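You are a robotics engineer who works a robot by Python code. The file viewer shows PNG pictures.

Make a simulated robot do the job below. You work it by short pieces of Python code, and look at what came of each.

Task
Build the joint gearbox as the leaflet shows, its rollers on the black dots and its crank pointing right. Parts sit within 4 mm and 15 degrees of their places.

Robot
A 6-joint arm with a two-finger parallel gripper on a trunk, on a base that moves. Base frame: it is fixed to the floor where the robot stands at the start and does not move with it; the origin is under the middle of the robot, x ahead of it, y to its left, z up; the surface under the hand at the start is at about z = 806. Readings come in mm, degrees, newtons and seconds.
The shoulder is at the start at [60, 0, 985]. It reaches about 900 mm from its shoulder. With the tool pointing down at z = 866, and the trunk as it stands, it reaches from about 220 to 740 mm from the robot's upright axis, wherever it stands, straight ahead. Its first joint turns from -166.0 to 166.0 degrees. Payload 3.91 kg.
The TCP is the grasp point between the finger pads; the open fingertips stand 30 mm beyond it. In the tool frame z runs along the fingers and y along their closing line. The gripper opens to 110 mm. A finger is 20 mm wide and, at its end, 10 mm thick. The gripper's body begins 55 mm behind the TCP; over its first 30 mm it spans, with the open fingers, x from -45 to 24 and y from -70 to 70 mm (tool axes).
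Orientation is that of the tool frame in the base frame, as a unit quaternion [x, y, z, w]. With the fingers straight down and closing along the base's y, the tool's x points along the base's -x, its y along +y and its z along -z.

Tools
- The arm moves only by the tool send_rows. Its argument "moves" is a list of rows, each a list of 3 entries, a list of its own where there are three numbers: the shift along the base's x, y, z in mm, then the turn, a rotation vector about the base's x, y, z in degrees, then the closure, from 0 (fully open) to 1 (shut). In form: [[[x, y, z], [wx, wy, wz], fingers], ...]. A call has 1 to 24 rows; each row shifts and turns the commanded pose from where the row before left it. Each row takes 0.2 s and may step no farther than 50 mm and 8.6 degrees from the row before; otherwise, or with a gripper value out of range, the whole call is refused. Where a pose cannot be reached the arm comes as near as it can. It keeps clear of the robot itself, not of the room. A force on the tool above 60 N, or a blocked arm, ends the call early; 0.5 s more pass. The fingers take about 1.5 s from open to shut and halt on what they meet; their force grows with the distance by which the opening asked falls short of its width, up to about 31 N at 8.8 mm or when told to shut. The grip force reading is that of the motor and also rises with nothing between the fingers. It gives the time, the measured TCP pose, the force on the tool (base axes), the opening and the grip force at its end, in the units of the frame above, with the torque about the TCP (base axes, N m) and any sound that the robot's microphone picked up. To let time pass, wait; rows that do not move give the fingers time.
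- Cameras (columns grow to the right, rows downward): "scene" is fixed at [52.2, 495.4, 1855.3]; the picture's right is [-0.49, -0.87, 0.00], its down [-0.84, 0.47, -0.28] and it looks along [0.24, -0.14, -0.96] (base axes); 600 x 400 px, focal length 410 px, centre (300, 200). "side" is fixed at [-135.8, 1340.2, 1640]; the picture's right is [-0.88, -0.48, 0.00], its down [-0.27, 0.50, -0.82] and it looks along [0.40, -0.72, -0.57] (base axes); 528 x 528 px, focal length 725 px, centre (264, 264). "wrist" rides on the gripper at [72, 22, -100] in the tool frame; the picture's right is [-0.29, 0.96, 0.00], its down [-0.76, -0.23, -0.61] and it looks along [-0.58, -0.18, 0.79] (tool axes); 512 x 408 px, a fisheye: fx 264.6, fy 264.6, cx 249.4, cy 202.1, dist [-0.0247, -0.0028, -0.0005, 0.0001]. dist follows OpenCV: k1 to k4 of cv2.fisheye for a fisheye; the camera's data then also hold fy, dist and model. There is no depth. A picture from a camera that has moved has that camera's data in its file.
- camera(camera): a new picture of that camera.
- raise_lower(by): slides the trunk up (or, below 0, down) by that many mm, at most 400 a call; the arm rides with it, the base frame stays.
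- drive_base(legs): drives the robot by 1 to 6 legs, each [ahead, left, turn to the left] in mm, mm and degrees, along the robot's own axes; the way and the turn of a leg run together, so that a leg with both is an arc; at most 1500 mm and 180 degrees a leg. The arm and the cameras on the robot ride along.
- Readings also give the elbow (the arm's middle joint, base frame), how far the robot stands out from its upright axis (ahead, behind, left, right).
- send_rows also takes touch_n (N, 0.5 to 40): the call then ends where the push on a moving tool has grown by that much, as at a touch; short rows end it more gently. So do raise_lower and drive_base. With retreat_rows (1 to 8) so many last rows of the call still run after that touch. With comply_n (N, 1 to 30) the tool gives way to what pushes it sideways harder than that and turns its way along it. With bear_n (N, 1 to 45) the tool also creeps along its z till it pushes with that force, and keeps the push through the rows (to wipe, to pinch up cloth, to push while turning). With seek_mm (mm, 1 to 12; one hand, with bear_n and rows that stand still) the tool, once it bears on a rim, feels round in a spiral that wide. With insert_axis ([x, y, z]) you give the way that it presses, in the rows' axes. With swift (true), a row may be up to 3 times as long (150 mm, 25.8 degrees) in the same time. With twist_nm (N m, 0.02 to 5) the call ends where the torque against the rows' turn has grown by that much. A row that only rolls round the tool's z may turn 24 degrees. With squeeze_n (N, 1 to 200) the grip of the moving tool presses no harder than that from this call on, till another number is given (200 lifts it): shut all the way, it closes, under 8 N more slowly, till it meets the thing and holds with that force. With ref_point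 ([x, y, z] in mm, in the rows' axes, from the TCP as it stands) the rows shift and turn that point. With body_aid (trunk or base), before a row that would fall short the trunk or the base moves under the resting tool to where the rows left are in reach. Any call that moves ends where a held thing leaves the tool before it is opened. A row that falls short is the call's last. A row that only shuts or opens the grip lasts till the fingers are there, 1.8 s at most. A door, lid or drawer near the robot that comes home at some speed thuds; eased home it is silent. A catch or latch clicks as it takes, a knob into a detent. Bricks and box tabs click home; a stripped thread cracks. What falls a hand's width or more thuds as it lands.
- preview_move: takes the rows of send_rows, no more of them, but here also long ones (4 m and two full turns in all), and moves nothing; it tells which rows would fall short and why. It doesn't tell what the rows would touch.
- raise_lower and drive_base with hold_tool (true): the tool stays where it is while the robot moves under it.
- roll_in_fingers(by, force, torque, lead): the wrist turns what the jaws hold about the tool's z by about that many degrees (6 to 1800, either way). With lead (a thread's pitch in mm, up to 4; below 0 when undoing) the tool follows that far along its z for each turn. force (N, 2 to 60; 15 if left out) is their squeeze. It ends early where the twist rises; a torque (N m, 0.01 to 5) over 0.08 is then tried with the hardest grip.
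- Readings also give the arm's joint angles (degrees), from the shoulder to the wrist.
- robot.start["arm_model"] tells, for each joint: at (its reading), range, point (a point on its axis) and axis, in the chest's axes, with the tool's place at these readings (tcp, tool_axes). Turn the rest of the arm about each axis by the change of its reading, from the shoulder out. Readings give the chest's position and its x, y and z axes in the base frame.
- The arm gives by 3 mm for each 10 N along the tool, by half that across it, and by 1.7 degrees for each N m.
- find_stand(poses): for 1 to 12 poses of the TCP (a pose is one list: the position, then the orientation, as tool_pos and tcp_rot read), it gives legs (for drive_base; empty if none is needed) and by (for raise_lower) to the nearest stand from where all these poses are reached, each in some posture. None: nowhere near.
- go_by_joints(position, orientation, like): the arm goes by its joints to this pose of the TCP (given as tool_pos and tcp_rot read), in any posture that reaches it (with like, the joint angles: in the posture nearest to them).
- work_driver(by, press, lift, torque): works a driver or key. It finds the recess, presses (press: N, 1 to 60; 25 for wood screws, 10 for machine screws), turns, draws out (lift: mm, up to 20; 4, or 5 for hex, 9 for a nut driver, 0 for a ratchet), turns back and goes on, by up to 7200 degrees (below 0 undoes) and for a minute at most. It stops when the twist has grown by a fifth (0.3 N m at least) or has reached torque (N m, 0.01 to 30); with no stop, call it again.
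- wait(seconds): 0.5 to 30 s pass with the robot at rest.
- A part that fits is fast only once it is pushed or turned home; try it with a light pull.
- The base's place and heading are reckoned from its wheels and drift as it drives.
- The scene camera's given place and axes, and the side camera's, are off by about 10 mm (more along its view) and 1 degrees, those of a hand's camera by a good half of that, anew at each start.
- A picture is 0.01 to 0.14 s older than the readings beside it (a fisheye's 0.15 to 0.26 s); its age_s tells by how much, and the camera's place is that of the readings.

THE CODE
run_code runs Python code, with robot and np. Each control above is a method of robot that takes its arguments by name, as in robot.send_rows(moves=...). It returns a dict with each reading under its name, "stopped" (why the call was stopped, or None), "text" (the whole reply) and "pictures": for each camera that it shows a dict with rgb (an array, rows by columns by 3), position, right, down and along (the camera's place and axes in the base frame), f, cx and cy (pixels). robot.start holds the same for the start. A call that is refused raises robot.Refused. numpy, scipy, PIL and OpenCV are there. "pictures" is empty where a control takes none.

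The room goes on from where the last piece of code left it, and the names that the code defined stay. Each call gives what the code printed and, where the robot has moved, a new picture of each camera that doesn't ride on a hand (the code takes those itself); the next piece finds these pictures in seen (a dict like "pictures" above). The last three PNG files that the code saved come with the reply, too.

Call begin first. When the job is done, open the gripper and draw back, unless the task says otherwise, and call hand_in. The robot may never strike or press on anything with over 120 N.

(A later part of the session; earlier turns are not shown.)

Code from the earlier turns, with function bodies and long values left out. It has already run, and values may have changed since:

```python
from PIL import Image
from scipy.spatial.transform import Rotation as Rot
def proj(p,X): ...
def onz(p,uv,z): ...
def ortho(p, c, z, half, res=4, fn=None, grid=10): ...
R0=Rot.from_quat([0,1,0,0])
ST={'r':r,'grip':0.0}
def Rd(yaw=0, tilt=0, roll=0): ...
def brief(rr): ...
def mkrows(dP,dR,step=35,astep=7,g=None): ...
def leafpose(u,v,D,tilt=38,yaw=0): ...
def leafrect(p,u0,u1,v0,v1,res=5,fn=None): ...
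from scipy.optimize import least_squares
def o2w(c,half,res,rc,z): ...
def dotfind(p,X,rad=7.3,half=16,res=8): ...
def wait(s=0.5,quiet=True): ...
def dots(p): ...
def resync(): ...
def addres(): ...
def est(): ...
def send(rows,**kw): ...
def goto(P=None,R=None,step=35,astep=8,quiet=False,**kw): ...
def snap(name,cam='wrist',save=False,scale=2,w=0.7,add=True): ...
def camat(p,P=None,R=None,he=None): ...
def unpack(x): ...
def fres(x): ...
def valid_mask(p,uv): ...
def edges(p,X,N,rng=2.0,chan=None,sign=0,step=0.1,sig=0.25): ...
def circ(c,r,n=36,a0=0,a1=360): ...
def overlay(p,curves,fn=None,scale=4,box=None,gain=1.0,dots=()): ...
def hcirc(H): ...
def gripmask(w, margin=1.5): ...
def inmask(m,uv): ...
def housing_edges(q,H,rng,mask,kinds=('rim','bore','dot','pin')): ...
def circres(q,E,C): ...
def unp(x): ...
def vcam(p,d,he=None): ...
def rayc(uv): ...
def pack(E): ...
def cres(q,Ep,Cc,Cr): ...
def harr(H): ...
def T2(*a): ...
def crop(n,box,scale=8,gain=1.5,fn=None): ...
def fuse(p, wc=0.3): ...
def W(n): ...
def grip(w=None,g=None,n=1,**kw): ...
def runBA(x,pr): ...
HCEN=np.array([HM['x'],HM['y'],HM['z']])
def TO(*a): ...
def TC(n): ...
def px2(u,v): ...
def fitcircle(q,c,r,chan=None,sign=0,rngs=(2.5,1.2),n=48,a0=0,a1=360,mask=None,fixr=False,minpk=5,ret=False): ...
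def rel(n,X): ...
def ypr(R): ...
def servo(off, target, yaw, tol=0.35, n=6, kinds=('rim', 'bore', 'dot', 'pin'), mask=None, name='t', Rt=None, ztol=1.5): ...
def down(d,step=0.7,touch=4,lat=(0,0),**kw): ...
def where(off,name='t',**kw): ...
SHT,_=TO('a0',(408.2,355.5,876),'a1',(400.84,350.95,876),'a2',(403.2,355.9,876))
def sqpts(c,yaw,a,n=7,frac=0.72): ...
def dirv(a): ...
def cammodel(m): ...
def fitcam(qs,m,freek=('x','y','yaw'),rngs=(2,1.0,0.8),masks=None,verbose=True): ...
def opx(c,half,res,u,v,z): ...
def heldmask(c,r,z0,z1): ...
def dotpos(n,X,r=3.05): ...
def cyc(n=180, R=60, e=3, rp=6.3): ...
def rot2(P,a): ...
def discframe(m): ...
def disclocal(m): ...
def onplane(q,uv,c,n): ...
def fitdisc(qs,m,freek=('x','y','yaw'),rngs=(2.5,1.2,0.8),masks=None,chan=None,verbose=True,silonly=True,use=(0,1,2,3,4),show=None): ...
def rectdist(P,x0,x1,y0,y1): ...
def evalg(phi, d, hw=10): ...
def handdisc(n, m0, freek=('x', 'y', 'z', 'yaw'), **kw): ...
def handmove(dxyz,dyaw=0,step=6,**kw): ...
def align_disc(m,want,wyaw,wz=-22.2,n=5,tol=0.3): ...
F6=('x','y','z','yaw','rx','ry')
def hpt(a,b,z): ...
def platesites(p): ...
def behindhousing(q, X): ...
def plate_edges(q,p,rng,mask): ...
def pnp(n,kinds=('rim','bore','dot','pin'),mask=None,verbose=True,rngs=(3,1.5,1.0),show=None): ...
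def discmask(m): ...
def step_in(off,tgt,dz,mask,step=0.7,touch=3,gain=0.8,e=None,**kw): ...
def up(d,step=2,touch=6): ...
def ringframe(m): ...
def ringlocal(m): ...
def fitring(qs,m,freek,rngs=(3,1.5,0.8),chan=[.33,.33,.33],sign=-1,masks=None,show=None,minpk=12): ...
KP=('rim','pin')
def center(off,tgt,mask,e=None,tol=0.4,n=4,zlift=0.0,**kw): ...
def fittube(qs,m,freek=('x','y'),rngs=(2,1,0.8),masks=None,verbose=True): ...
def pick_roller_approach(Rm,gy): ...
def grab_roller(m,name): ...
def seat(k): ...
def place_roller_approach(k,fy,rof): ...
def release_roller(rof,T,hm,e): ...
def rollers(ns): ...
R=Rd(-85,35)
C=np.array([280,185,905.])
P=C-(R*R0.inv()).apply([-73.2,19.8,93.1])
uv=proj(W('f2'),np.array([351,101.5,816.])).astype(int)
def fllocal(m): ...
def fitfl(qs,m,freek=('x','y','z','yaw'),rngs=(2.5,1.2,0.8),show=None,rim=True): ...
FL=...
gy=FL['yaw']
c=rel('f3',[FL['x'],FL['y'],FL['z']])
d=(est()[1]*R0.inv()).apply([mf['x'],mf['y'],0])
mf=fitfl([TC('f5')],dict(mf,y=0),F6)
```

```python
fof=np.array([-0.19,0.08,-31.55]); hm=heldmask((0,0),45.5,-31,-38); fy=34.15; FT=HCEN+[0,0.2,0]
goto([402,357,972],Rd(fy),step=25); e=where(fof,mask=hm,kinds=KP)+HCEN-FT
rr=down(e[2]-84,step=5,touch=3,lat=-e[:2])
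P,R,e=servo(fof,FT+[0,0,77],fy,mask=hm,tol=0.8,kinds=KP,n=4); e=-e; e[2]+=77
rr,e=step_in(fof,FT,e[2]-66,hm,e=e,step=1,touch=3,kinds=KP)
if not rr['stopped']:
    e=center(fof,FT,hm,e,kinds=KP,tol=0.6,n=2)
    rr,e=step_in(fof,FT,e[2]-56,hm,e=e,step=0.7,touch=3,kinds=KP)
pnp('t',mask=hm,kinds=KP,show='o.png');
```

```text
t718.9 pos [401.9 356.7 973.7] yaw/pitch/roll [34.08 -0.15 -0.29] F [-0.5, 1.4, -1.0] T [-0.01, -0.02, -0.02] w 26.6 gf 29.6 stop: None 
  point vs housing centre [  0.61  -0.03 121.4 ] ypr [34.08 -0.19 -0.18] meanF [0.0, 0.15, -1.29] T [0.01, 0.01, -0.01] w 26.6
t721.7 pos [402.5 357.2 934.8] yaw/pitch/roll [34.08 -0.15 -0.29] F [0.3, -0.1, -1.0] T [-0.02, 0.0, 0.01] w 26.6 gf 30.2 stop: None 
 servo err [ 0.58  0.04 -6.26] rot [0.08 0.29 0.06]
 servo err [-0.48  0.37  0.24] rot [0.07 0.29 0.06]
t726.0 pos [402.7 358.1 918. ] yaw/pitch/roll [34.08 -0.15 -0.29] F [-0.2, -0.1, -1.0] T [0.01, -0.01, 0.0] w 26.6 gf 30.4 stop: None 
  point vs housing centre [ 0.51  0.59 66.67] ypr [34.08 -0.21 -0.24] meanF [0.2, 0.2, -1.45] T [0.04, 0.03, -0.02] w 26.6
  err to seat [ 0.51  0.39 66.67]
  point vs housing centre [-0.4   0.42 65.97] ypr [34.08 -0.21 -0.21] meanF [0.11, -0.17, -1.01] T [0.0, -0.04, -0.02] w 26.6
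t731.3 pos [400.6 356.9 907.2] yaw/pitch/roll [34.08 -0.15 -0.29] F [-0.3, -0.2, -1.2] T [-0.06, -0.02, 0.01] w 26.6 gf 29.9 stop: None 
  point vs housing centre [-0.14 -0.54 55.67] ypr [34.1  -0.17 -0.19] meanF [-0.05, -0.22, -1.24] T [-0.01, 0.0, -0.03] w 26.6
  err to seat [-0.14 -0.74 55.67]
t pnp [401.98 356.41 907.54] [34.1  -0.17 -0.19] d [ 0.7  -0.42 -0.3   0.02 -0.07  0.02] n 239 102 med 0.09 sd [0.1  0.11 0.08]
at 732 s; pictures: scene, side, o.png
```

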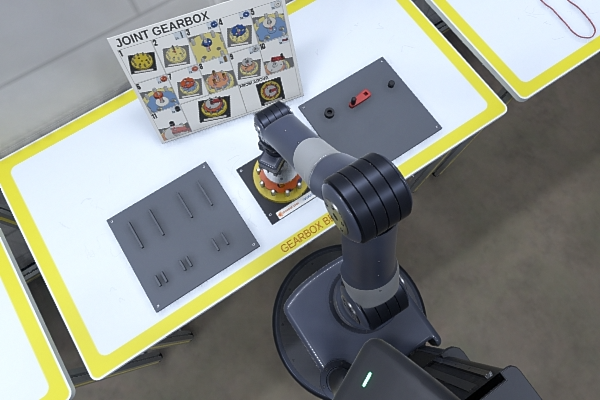

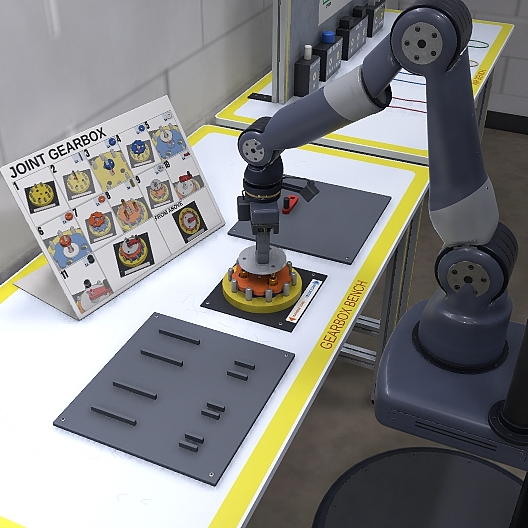

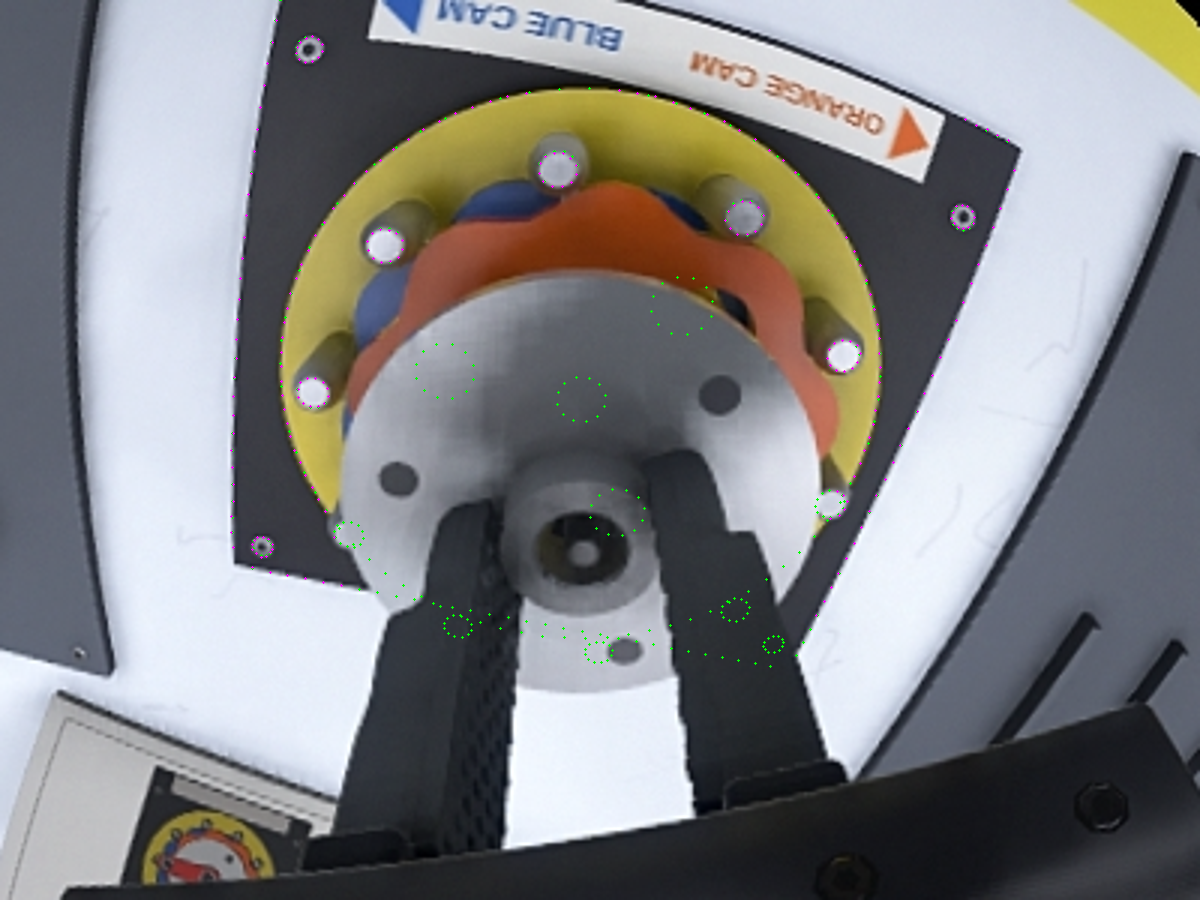

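```python
rr,e=step_in(fof,FT,8,hm,e=e,step=0.6,touch=4,kinds=KP)
if not rr['stopped']: rr,e=step_in(fof,FT,8,hm,e=e,step=0.6,touch=4,kinds=KP)
if not rr['stopped']: rr,e=step_in(fof,FT,e[2]-32,hm,e=e,step=0.5,touch=4,kinds=KP,gain=0.5)
fitfl([TC('t')],mf,F6,rim=False); pnp('t',mask=hm,kinds=KP,show='o.png');
```

```text
t735.2 pos [401.8 358.1 896.5] yaw/pitch/roll [34.08 -0.15 -0.29] F [1.0, -0.5, -0.7] T [0.02, -0.01, 0.0] w 26.6 gf 30.6 stop: None 
  point vs housing centre [-0.11  0.86 46.1 ] ypr [34.1  -0.18 -0.23] meanF [-0.22, -0.17, -1.23] T [0.0, -0.01, 0.0] w 26.6
  err to seat [-0.11  0.66 46.1 ]
t739.1 pos [401.8 357.3 890.5] yaw/pitch/roll [34.08 -0.15 -0.29] F [0.3, 0.2, -1.1] T [-0.01, -0.01, 0.0] w 26.6 gf 30.1 stop: None 
  point vs housing centre [-0.05 -0.14 38.4 ] ypr [34.08 -0.2  -0.21] meanF [-0.13, 0.11, -1.08] T [0.0, -0.03, -0.01] w 26.6
  err to seat [-0.05 -0.34 38.4 ]
t741.5 pos [401.5 356.8 887.8] yaw/pitch/roll [34.08 -0.15 -0.29] F [-0.4, 0.0, -1.1] T [0.02, -0.02, -0.01] w 26.6 gf 30.1 stop: stopped in row 6: the force on the tool changed by as much as was asked; the commanded pose now lies on the row's line, as far along as the tool got 
  point vs housing centre [-0.04  0.34 36.47] ypr [34.09 -0.22 -0.25] meanF [-0.04, 0.21, -0.7] T [0.0, 0.02, -0.06] w 26.6
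  err to seat [-0.04  0.14 36.47]
{'x': -0.18, 'y': 0.09, 'z': -31.53, 'yaw': -0.09, 'ro': 45.0, 'rd': 3.69, 'rx': 0.03, 'ry': -0.07} 48 0.037
t pnp [402.04 357.3  888.33] [34.09 -0.22 -0.25] d [ 0.35  0.22  0.51  0.04 -0.03 -0.  ] n 264 101 med 0.09 sd [0.08 0.09 0.07]
at 742 s; pictures: scene, side, o.png
```

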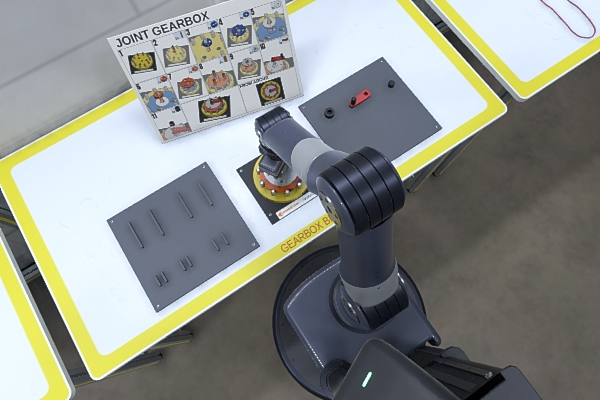

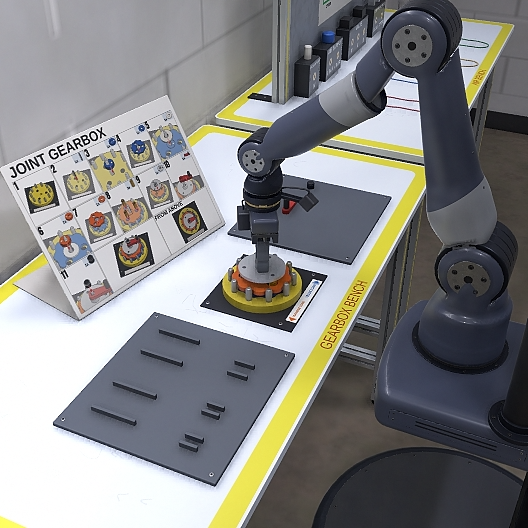

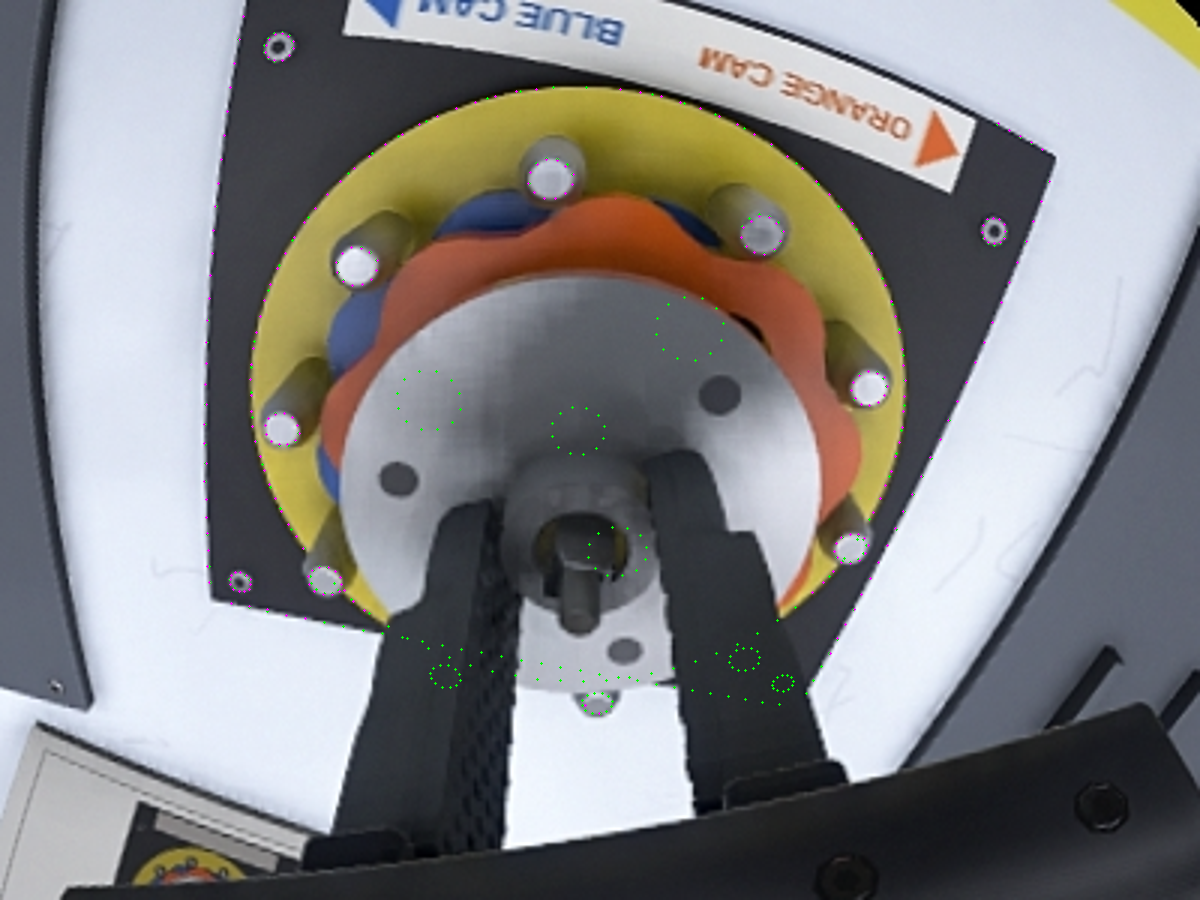

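```python
brief(grip(w=42,n=2)); up(14,3); goto(est()[0]+[0,0,35],step=20,quiet=True); grip(w=110)
snap('g0'); pnp('g0',kinds=KP); fitfl([W('g0')],dict(FL,x=FT[0],y=FT[1],z=HCEN[2]+36,yaw=34.1),F6)
goto([415,357,938],Rd(4.4,-24)); snap('g1'); pnp('g1',kinds=KP); ortho(W('g1'),HCEN[:2],HCEN[2]+56,18,20,'o2.png')
goto([470,200,950],Rd(20),quiet=True); grip(w=70)
goto([497,50,895],Rd(10)); snap('k0')
goto([497,50,895],Rd(100)); snap('k1'); print(ST['r']['joint angles'])
Image.fromarray(np.clip(np.hstack([ortho(W(n),(497,56),817,(30,50),9) for n in('k0','k1')])*1.3,0,255).astype(np.uint8)).save('o.png')
```

```text
t743.0 pos [401.8 356.5 887.8] yaw/pitch/roll [34.08 -0.15 -0.29] F [0.4, 0.4, 0.6] T [-0.04, 0.02, 0.0] w 41.8 gf 0.1 stop: None 
t744.2 pos [401.6 357.9 901.1] yaw/pitch/roll [34.08 -0.15 -0.29] F [-0.8, 0.6, 0.3] T [0.02, 0.02, -0.02] w 41.8 gf 0.0 stop: None 
g0 pnp [401.58 357.23 938.37] [34.08 -0.05 -0.27] d [-0.02 -0.32  0.02  0.01  0.01 -0.01] n 329 123 med 0.10 sd [0.12 0.12 0.08]
{'x': 402.18, 'y': 357.38, 'z': 856.32, 'yaw': 34.05, 'ro': 45.0, 'rd': 3.69, 'rx': -0.12, 'ry': 0.05} 99 0.091
t748.4 pos [416.7 356.1 938.5] yaw/pitch/roll [ 4.42 24.25  0.36] F [-0.2, -0.4, -0.5] T [0.01, 0.0, 0.01] w 110.0 gf 0.0 stop: None 
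g1 pnp [416.09 356.1  938.31] [ 4.54 24.09  0.47] d [ 0.05 -0.09 -0.16  0.08 -0.03 -0.  ] n 357 132 med 0.13 sd [0.13 0.13 0.08]
t753.6 pos [497.9  48.7 895.7] yaw/pitch/roll [10.21  0.21  0.25] F [-0.1, -0.2, 0.3] T [0.01, 0.02, -0.02] w 70.0 gf 0.0 stop: None 
t757.0 pos [496.6  49.2 894.1] yaw/pitch/roll [100.3   0.    0. ] F [-0.1, 0.8, 0.2] T [0.03, 0.02, -0.01] w 70.0 gf 0.1 stop: None 
[35.6, 48.3, 0.0, 63.0, 0.0, 68.6, -131.3]
at 758 s; pictures: scene, side, o2.png, o.png
```

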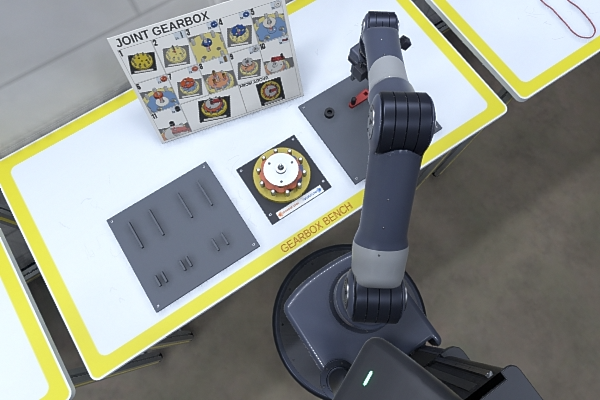

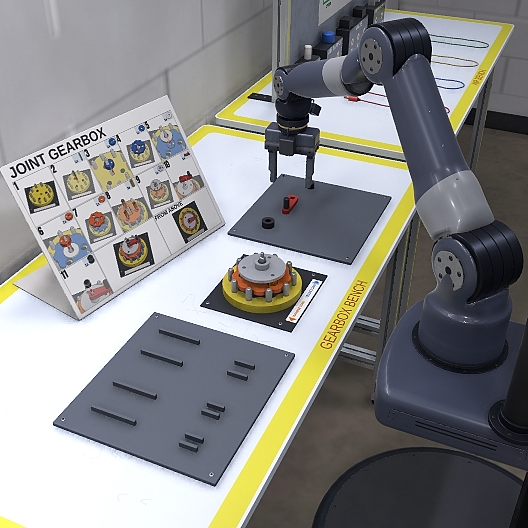

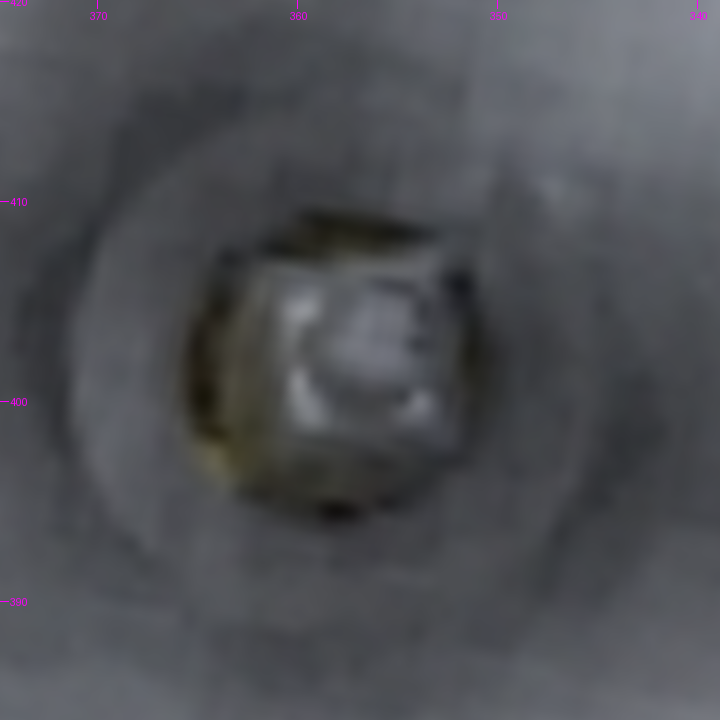

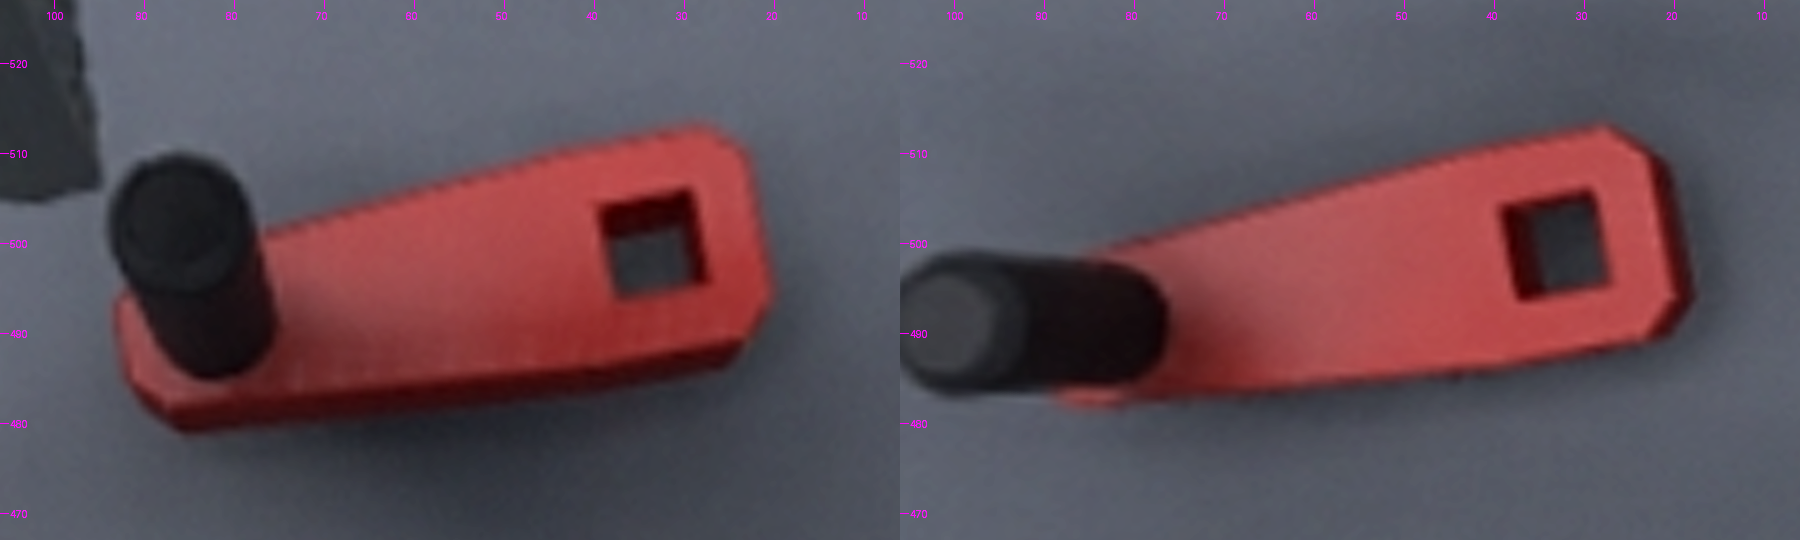

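```python
def fitsq(qs,m,freek=('x','y','yaw'),rngs=(2,1.0,0.8),chan=[1,-.5,0],sides=True):
    m=dict(m)
    def sites(m):
        c=np.array([m['x'],m['y'],m['z']]); X,N=sqpts(c,m['yaw'],m['a']); N=-N; K=np.zeros(len(X))
        if sides:
            u=dirv(m['yaw']); v=dirv(m['yaw']+90); Xs=[];Ns=[]
            for s in(-1,1):
                for t in np.linspace(14,38,12): Xs.append(c+u*t+s*v*(m['hw']-m['tp']*(t-26))); Ns.append(s*v)
            X=np.vstack([X,Xs]); N=np.vstack([N,Ns]); K=np.r_[K,np.ones(24)]
        return X,N,K
    for rng in rngs:
        E=[]
        for q in qs:
            X,N,K=sites(m); uv,pk,ok,so=edges(q,X,N,rng,chan,-1); ok&=(pk>8)&~inmask(gripmask(q['w'],0.5),uv); E.append((uv[ok],ok))
        def f(y):
            X,N,K=sites(dict(m,**dict(zip(freek,y))))
            return np.concatenate([((onz(q,uv,X[0,2])-X[ok])*N[ok]).sum(1) for q,(uv,ok) in zip(qs,E)])
        s=least_squares(f,[m[k] for k in freek],loss='cauchy',f_scale=0.2); m.update(zip(freek,map(float,s.x)))
    print({k:round(v,2) for k,v in m.items()},len(s.fun),round(np.median(np.abs(s.fun)),3)); return m
CK=dict(x=499.8,y=33.3,z=817,yaw=99.6,a=10.6,hw=10.7,tp=0.08)
CK=fitsq([W('k0'),W('k1')],CK,list(CK))
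gy=CK['yaw']; G=np.array([CK['x'],CK['y'],0])+dirv(gy)*2
goto([G[0],G[1],885],Rd(gy),quiet=True); grip(w=42)
goto([G[0],G[1],856],Rd(gy),step=8); snap('k2')
c=rel('k2',[CK['x'],CK['y'],CK['z']]); mk=fitsq([TC('k2')],dict(CK,x=c[0],y=c[1],z=c[2],yaw=0))
d=(est()[1]*R0.inv()).apply([mk['x']+2,mk['y'],0])
rr=down(-22.8-mk['z'],step=1.0,touch=3,lat=d[:2]); snap('k3',save=True)
c=rel('k3',[CK['x'],CK['y'],CK['z']]); mk=fitsq([TC('k3')],dict(CK,x=c[0],y=c[1],z=c[2],yaw=0)); fitsq([TC('k3')],mk,('x','y','z','yaw')); print(ST['r']['mean force'])
```

```text
{'x': 499.76, 'y': 33.3, 'z': 816.89, 'yaw': 100.62, 'a': 10.64, 'hw': 10.46, 'tp': 0.08} 104 0.06
t760.1 pos [499.9  35.1 855.1] yaw/pitch/roll [100.55   0.29   0.35] F [0.8, -0.6, -1.0] T [0.01, 0.01, 0.01] w 41.9 gf 0.1 stop: None 
{'x': -1.27, 'y': 0.46, 'z': np.float64(-39.05), 'yaw': -0.19, 'a': 10.64, 'hw': 10.46, 'tp': 0.08} 52 0.038
t764.5 pos [498.5  37.4 837.8] yaw/pitch/roll [100.55   0.29   0.35] F [0.2, 0.0, 0.2] T [-0.04, -0.01, 0.01] w 41.9 gf 0.0 stop: None 
{'x': -2.51, 'y': -0.14, 'z': np.float64(-21.82), 'yaw': -0.12, 'a': 10.64, 'hw': 10.46, 'tp': 0.08} 52 0.053
{'x': -2.86, 'y': -0.04, 'z': -21.24, 'yaw': -0.12, 'a': 10.64, 'hw': 10.46, 'tp': 0.08} 52 0.037
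[0.1, 0.36, -0.11]
at 765 s; pictures: scene, side, k3.png
```

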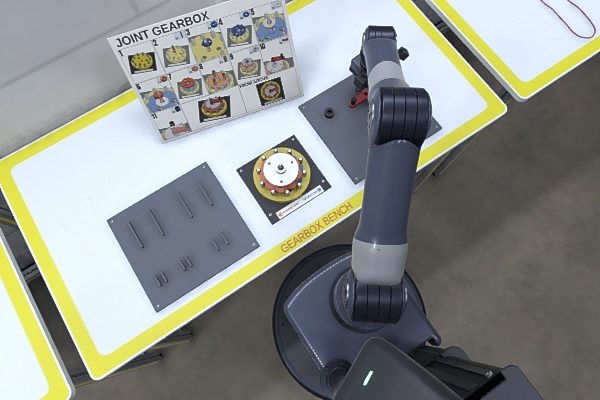

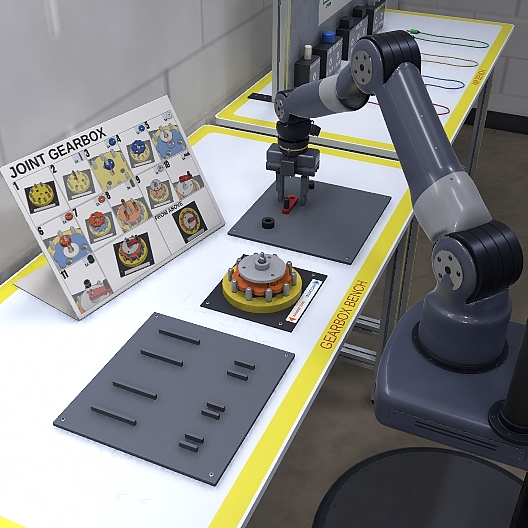

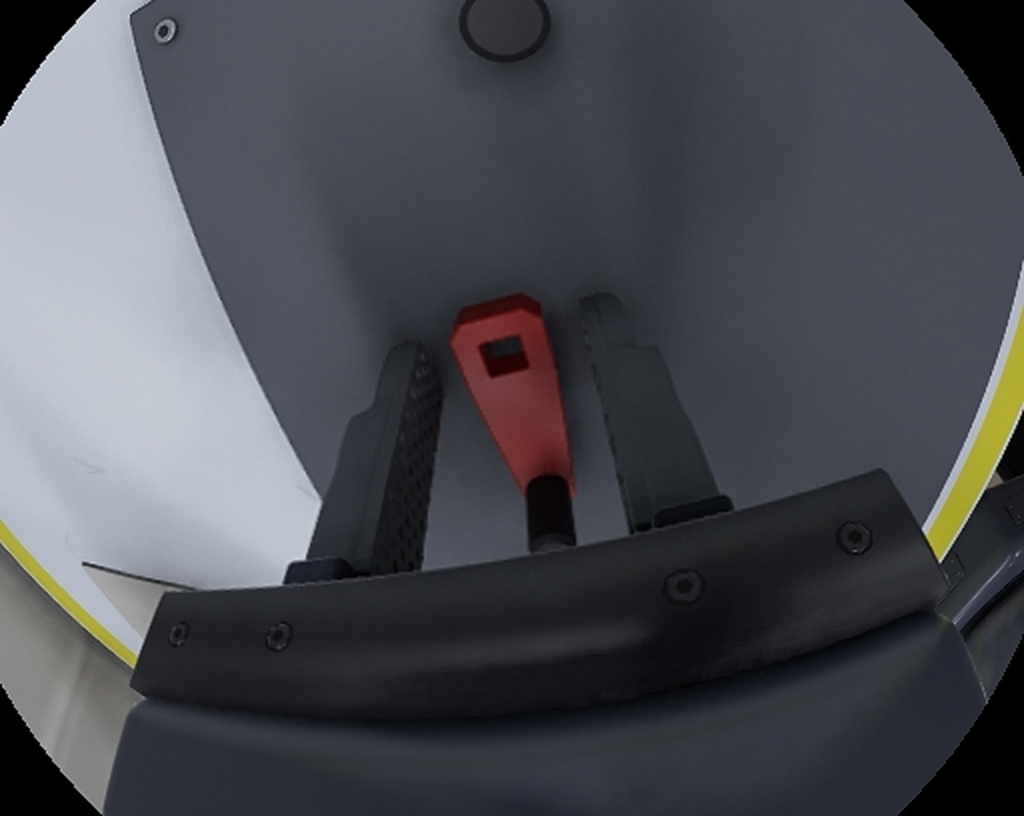

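```python
brief(grip(g=1.0,squeeze_n=6)); brief(grip(g=1.0,squeeze_n=200,n=2))
snap('t'); mk=fitsq([TC('t')],dict(mk,z=-21.7)); 
goto(est()[0]+[0,0,10],step=2); snap('k4'); mk=fitsq([TC('k4')],mk); fitsq([TC('k4')],mk,('x','y','z','yaw'))
goto(est()[0]+[0,0,100],step=20); snap('k5',save=True); mk=fitsq([TC('k5')],mk)
```

```text
t767.4 pos [498.4  36.9 838. ] yaw/pitch/roll [100.55   0.16   0.01] F [0.3, 0.2, 1.9] T [0.01, 0.0, 0.03] w 23.5 gf 6.6 stop: None 
t767.9 pos [498.3  36.9 838. ] yaw/pitch/roll [100.55   0.16   0.01] F [0.9, -0.3, 1.4] T [-0.02, -0.02, -0.01] w 23.4 gf 29.2 stop: None 
{'x': -2.79, 'y': 0.0, 'z': -21.7, 'yaw': 0.15, 'a': 10.64, 'hw': 10.46, 'tp': 0.08} 40 0.055
t770.1 pos [499.4  35.  849.2] yaw/pitch/roll [100.55   0.16   0.01] F [0.9, 0.0, -0.5] T [-0.01, -0.04, -0.01] w 23.4 gf 29.1 stop: None 
{'x': -2.75, 'y': -0.03, 'z': -21.7, 'yaw': 0.44, 'a': 10.64, 'hw': 10.46, 'tp': 0.08} 40 0.052
{'x': -2.95, 'y': 0.03, 'z': -21.38, 'yaw': 0.55, 'a': 10.64, 'hw': 10.46, 'tp': 0.08} 40 0.049
t772.2 pos [499.1  35.7 948.6] yaw/pitch/roll [100.55   0.16   0.01] F [-0.2, 0.2, 0.3] T [-0.02, 0.01, -0.01] w 23.4 gf 29.0 stop: None 
{'x': -2.85, 'y': 0.13, 'z': -21.7, 'yaw': 0.8, 'a': 10.64, 'hw': 10.46, 'tp': 0.08} 40 0.116
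at 773 s; pictures: scene, side, k5.png
```

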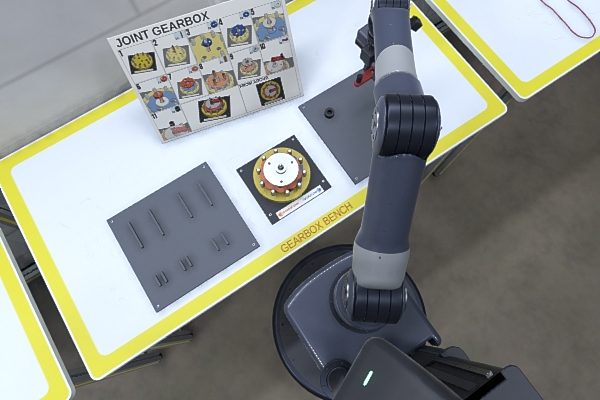

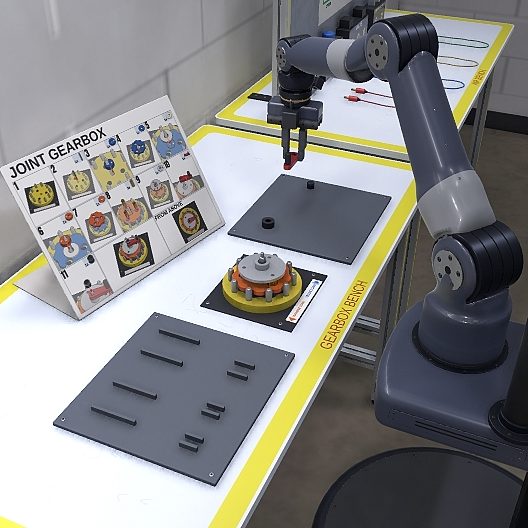

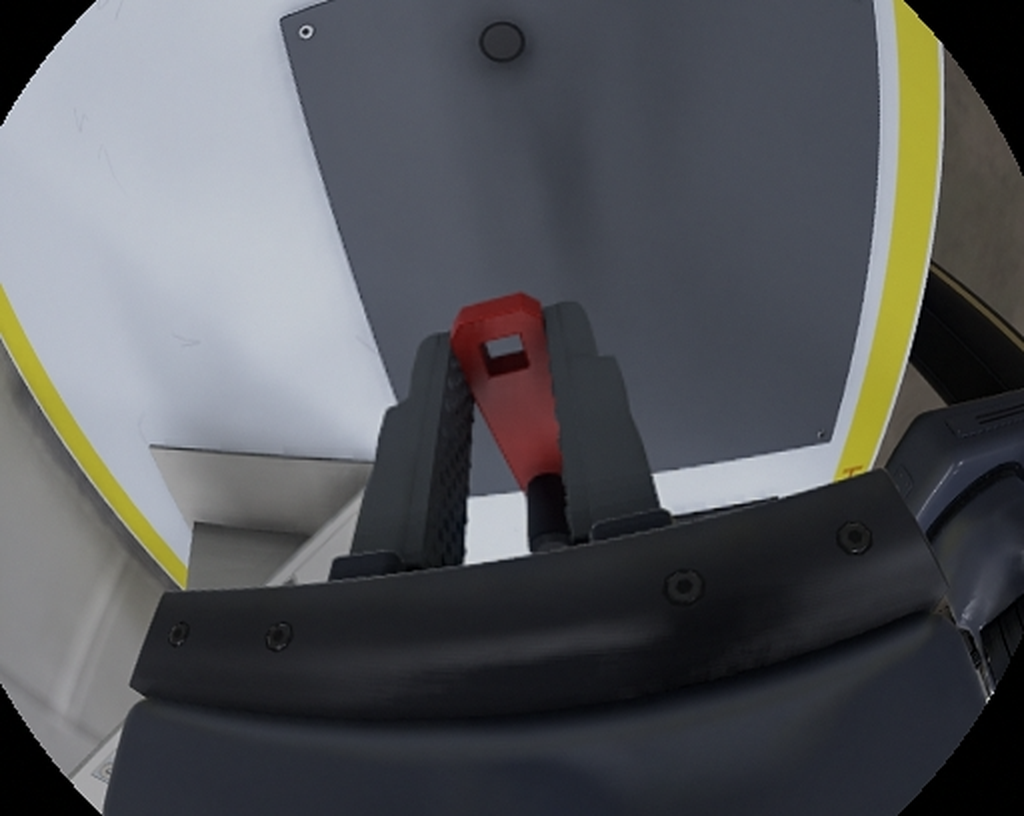

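```python
kof=np.array([-2.85,0.0,-29.6]); hm=heldmask((0,0),14,-21,-30)|heldmask((25,0),14,-21,-30)|heldmask((48,0),12,5,-30); fy=-85.4
goto([450,200,955],Rd(10),quiet=True,step=25); G=HCEN-Rot.from_euler('z',fy,degrees=True).apply(kof)
goto([G[0],G[1],945],Rd(fy),step=25)
servo(kof,[HCEN[0],HCEN[1],SHT[2]+3],fy,mask=hm,tol=0.8,kinds=KP,n=5)
fitsq([TC('t')],mk)
a=crop('k3',(215,135,300,285),6,gain=1.3); b=crop('t',(215,135,300,285),6,gain=1.3); Image.fromarray(np.hstack([np.array(a),np.array(b)])).save('o2.png')
rr=down(10.3,step=1,touch=3); e=where(kof,mask=hm,kinds=KP); crop('t',(205,130,305,220),10,gain=1.3,fn='o.png');
```

```text
t778.6 pos [400.3 353.7 945.3] yaw/pitch/roll [-85.38   0.07   0.25] F [0.6, -0.3, 0.0] T [-0.01, 0.0, 0.01] w 23.4 gf 29.4 stop: None 
 servo err [  0.73  -0.34 -25.58] rot [-0.1   0.2  -0.09]
 servo err [ 0.27 -0.05  0.54] rot [-0.16  0.16 -0.12]
{'x': -2.96, 'y': -0.0, 'z': -21.7, 'yaw': 2.01, 'a': 10.64, 'hw': 10.46, 'tp': 0.08} 40 0.142
t783.6 pos [402.4 353.8 910.1] yaw/pitch/roll [-85.22   0.07   0.25] F [0.1, 0.4, -0.6] T [0.01, 0.01, -0.01] w 23.4 gf 29.2 stop: None 
  point vs housing centre [ 0.27  0.04 60.66] ypr [-85.28   0.12   0.19] meanF [0.02, -0.17, -0.2] T [0.02, 0.0, 0.02] w 23.4
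at 784 s; pictures: scene, side, o2.png, o.png
```

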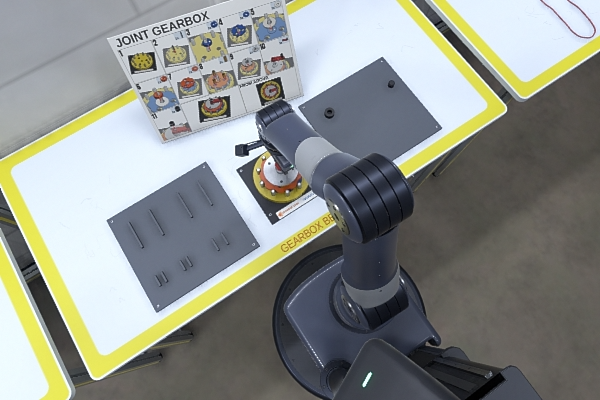

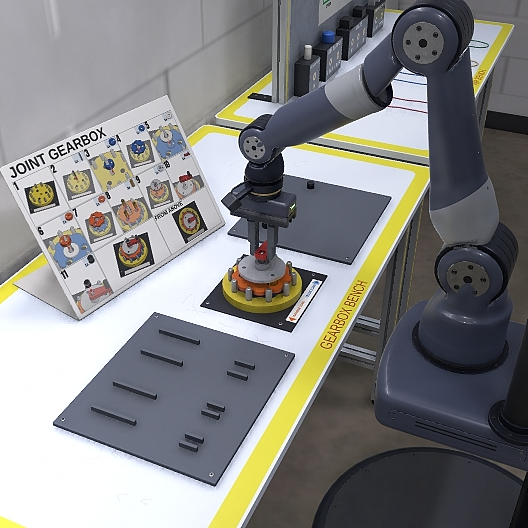

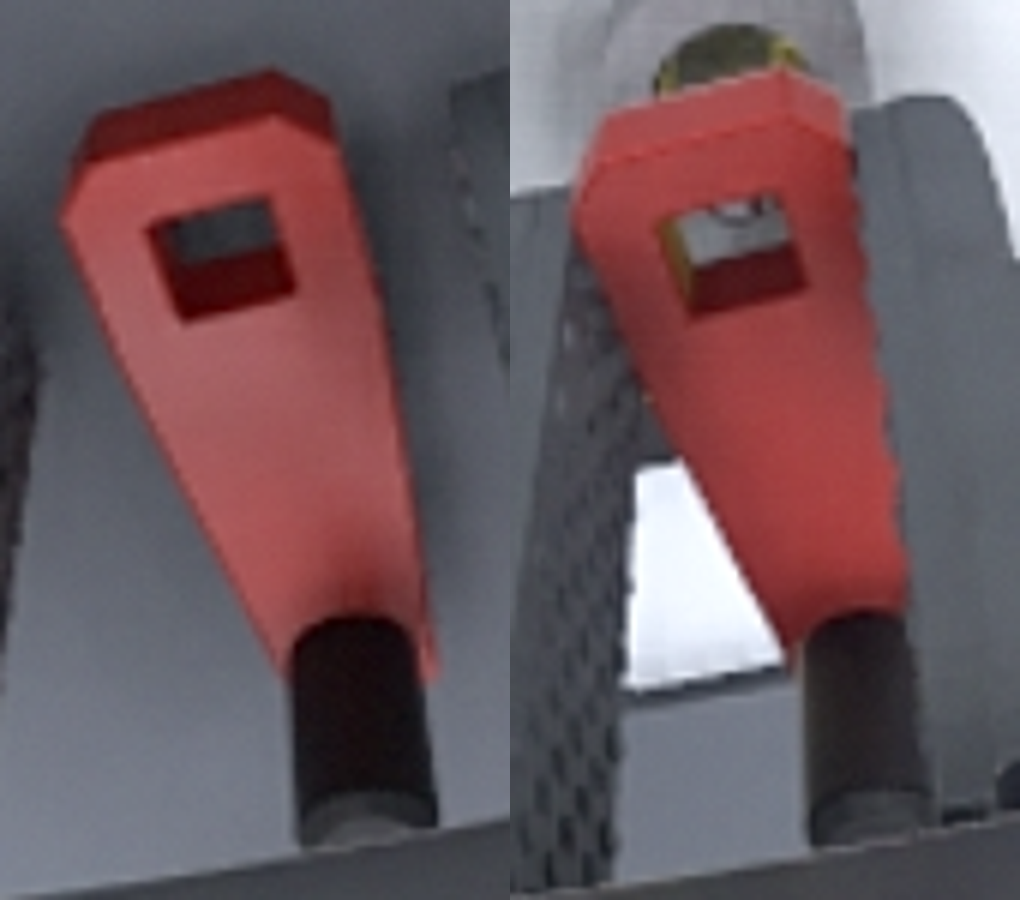

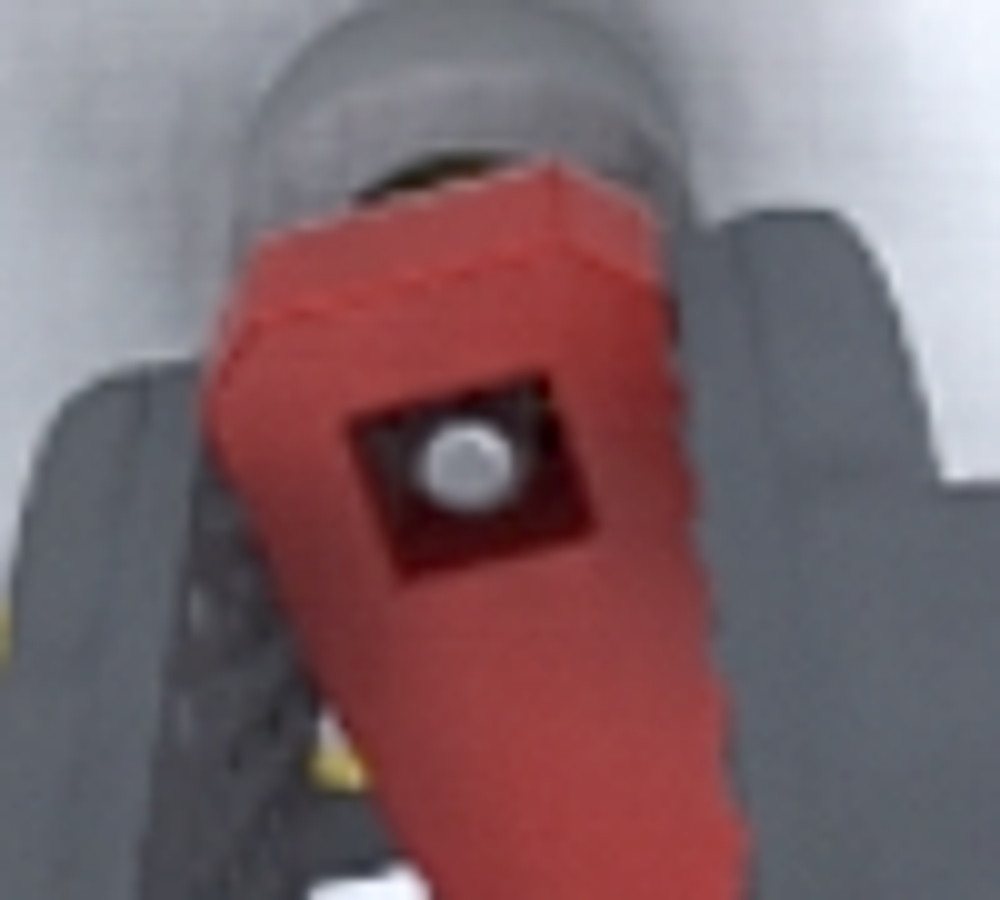

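```python
rr,e=step_in(kof,HCEN,e[2]-53,hm,e=e,step=0.5,touch=4,kinds=KP)
if not rr['stopped']: rr,e=step_in(kof,HCEN,e[2]-45,hm,e=e,step=0.5,touch=4,kinds=KP,gain=0.5)
crop('t',(205,130,305,220),10,gain=1.3,fn='o.png');
```

```text
t787.8 pos [401.3 354.5 901.1] yaw/pitch/roll [-85.22   0.16   0.17] F [-0.5, 0.2, -0.5] T [0.01, -0.01, 0.01] w 23.4 gf 29.8 stop: None 
  point vs housing centre [-0.54  0.35 51.97] ypr [-85.29   0.07   0.17] meanF [0.03, 0.01, -0.5] T [0.01, -0.02, 0.0] w 23.4
  err to seat [-0.54  0.35 51.97]
t791.0 pos [401.8 353.9 899. ] yaw/pitch/roll [-85.22   0.16   0.17] F [0.1, 0.8, 1.5] T [0.01, 0.01, -0.02] w 23.4 gf 29.1 stop: stopped in row 10: the force on the tool changed by as much as was asked; the commanded pose now lies on the row's line, as far along as the tool got 
  point vs housing centre [ 0.24 -0.23 49.04] ypr [-85.29   0.15   0.21] meanF [0.1, 0.29, 1.33] T [0.03, 0.0, 0.02] w 23.4
  err to seat [ 0.24 -0.23 49.04]
at 792 s; pictures: scene, side, o.png
```

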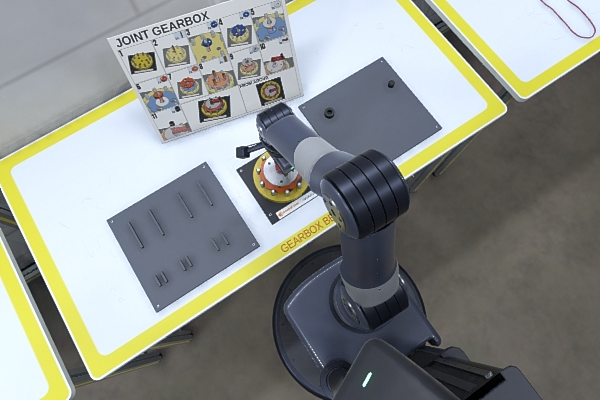

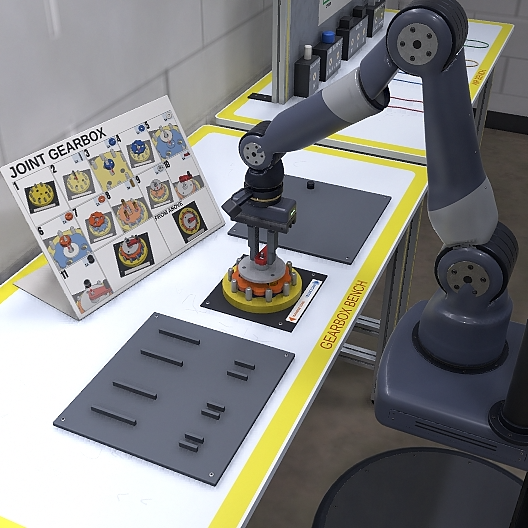

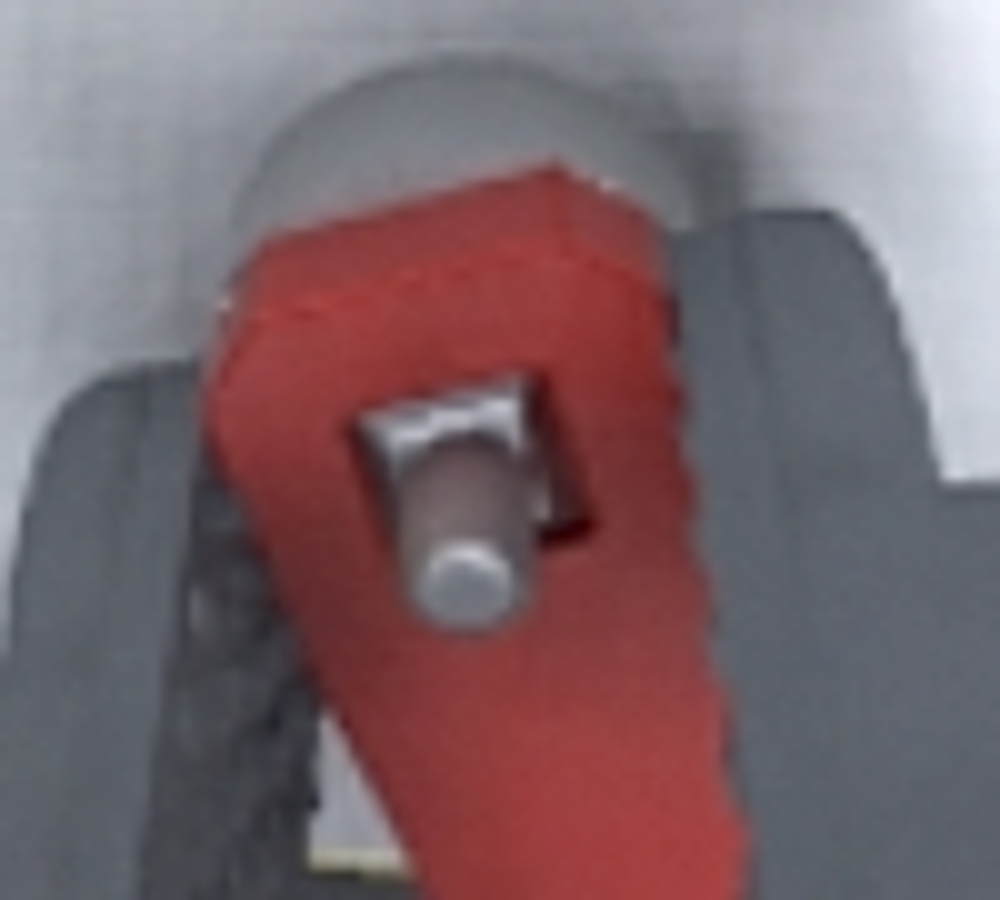

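```python
send([[[0,0,0.6],[0,0,0],1.0]]); brief(grip(w=40,n=2)); up(14,3); goto(est()[0]+[0,0,36],step=20,quiet=True); grip(w=100)
snap('g2'); pnp('g2',kinds=KP)
goto([402,357,950],Rd(4.4)); snap('g3'); pnp('g3',kinds=KP)
Image.fromarray(np.hstack([ortho(W(n),HCEN[:2]+[0,-20],HCEN[2]+56.5,50,8) for n in('g2','g3')])).save('o2.png')
def tipfit(n): return fitcircle(W(n),(HCEN[0],HCEN[1],SHT[2]),2.3,[.33,.33,.33],0,rngs=(1.0,0.7),n=20)
cs=[tipfit(n) for n in('g2','g3')]; print(cs); print(TO('g2',cs[0][0],'g3',cs[1][0]))
goto([470,150,960],Rd(0),quiet=True); grip(w=50)
goto([494,-48,880],Rd(0)); snap('p0')
goto([494,-48,880],Rd(-90)); snap('p1')
Image.fromarray(np.clip(np.hstack([ortho(W(n),(494,-47),821,22,18) for n in('p0','p1')])*1.8,0,255).astype(np.uint8)).save('o.png')
```

```text
t793.1 pos [403.2 354.6 899.1] yaw/pitch/roll [-85.22  -0.01   0.16] F [-0.3, -0.1, -0.1] T [-0.02, -0.01, 0.0] w 40.4 gf 0.0 stop: None 
t794.6 pos [400.9 352.7 914.3] yaw/pitch/roll [-85.22  -0.01   0.16] F [0.8, -0.1, -0.8] T [0.04, 0.0, -0.01] w 40.4 gf 0.1 stop: None 
g2 pnp [402.42 354.03 949.96] [-85.27   0.05   0.15] d [ 0.    0.18 -0.19  0.    0.01 -0.02] n 317 111 med 0.12 sd [0.14 0.13 0.09]
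t800.1 pos [402.5 358.7 948.5] yaw/pitch/roll [ 4.47  0.01 -0.23] F [-0.1, -0.9, -0.2] T [-0.01, -0.02, 0.05] w 100.2 gf 0.2 stop: None 
g3 pnp [402.65 358.06 948.86] [ 4.19 -0.05 -0.08] d [ 0.39 -0.23 -0.38  0.01 -0.12 -0.08] n 305 101 med 0.12 sd [0.14 0.14 0.09]
[(array([401.99, 356.39, 887.34]), np.float64(2.3436020431692284), 18, 0.09), (array([402.24, 356.2 , 887.34]), np.float64(2.173522137837568), 20, 0.07)]
(array([402.07, 356.34, 887.5 ]), [0.21103313077765962, 0.21125008851203717])
t805.7 pos [494.2 -49.  879.2] yaw/pitch/roll [ 0.   -0.11  0.  ] F [-0.6, 0.2, 0.5] T [0.01, 0.02, -0.01] w 49.7 gf 0.2 stop: None 
t809.2 pos [495.4 -48.4 880.8] yaw/pitch/roll [-90.     0.08  -0.24] F [-0.8, 0.2, -0.1] T [0.02, -0.03, 0.02] w 49.7 gf 0.0 stop: None
at 810 s; pictures: scene, side, o2.png, o.png
```

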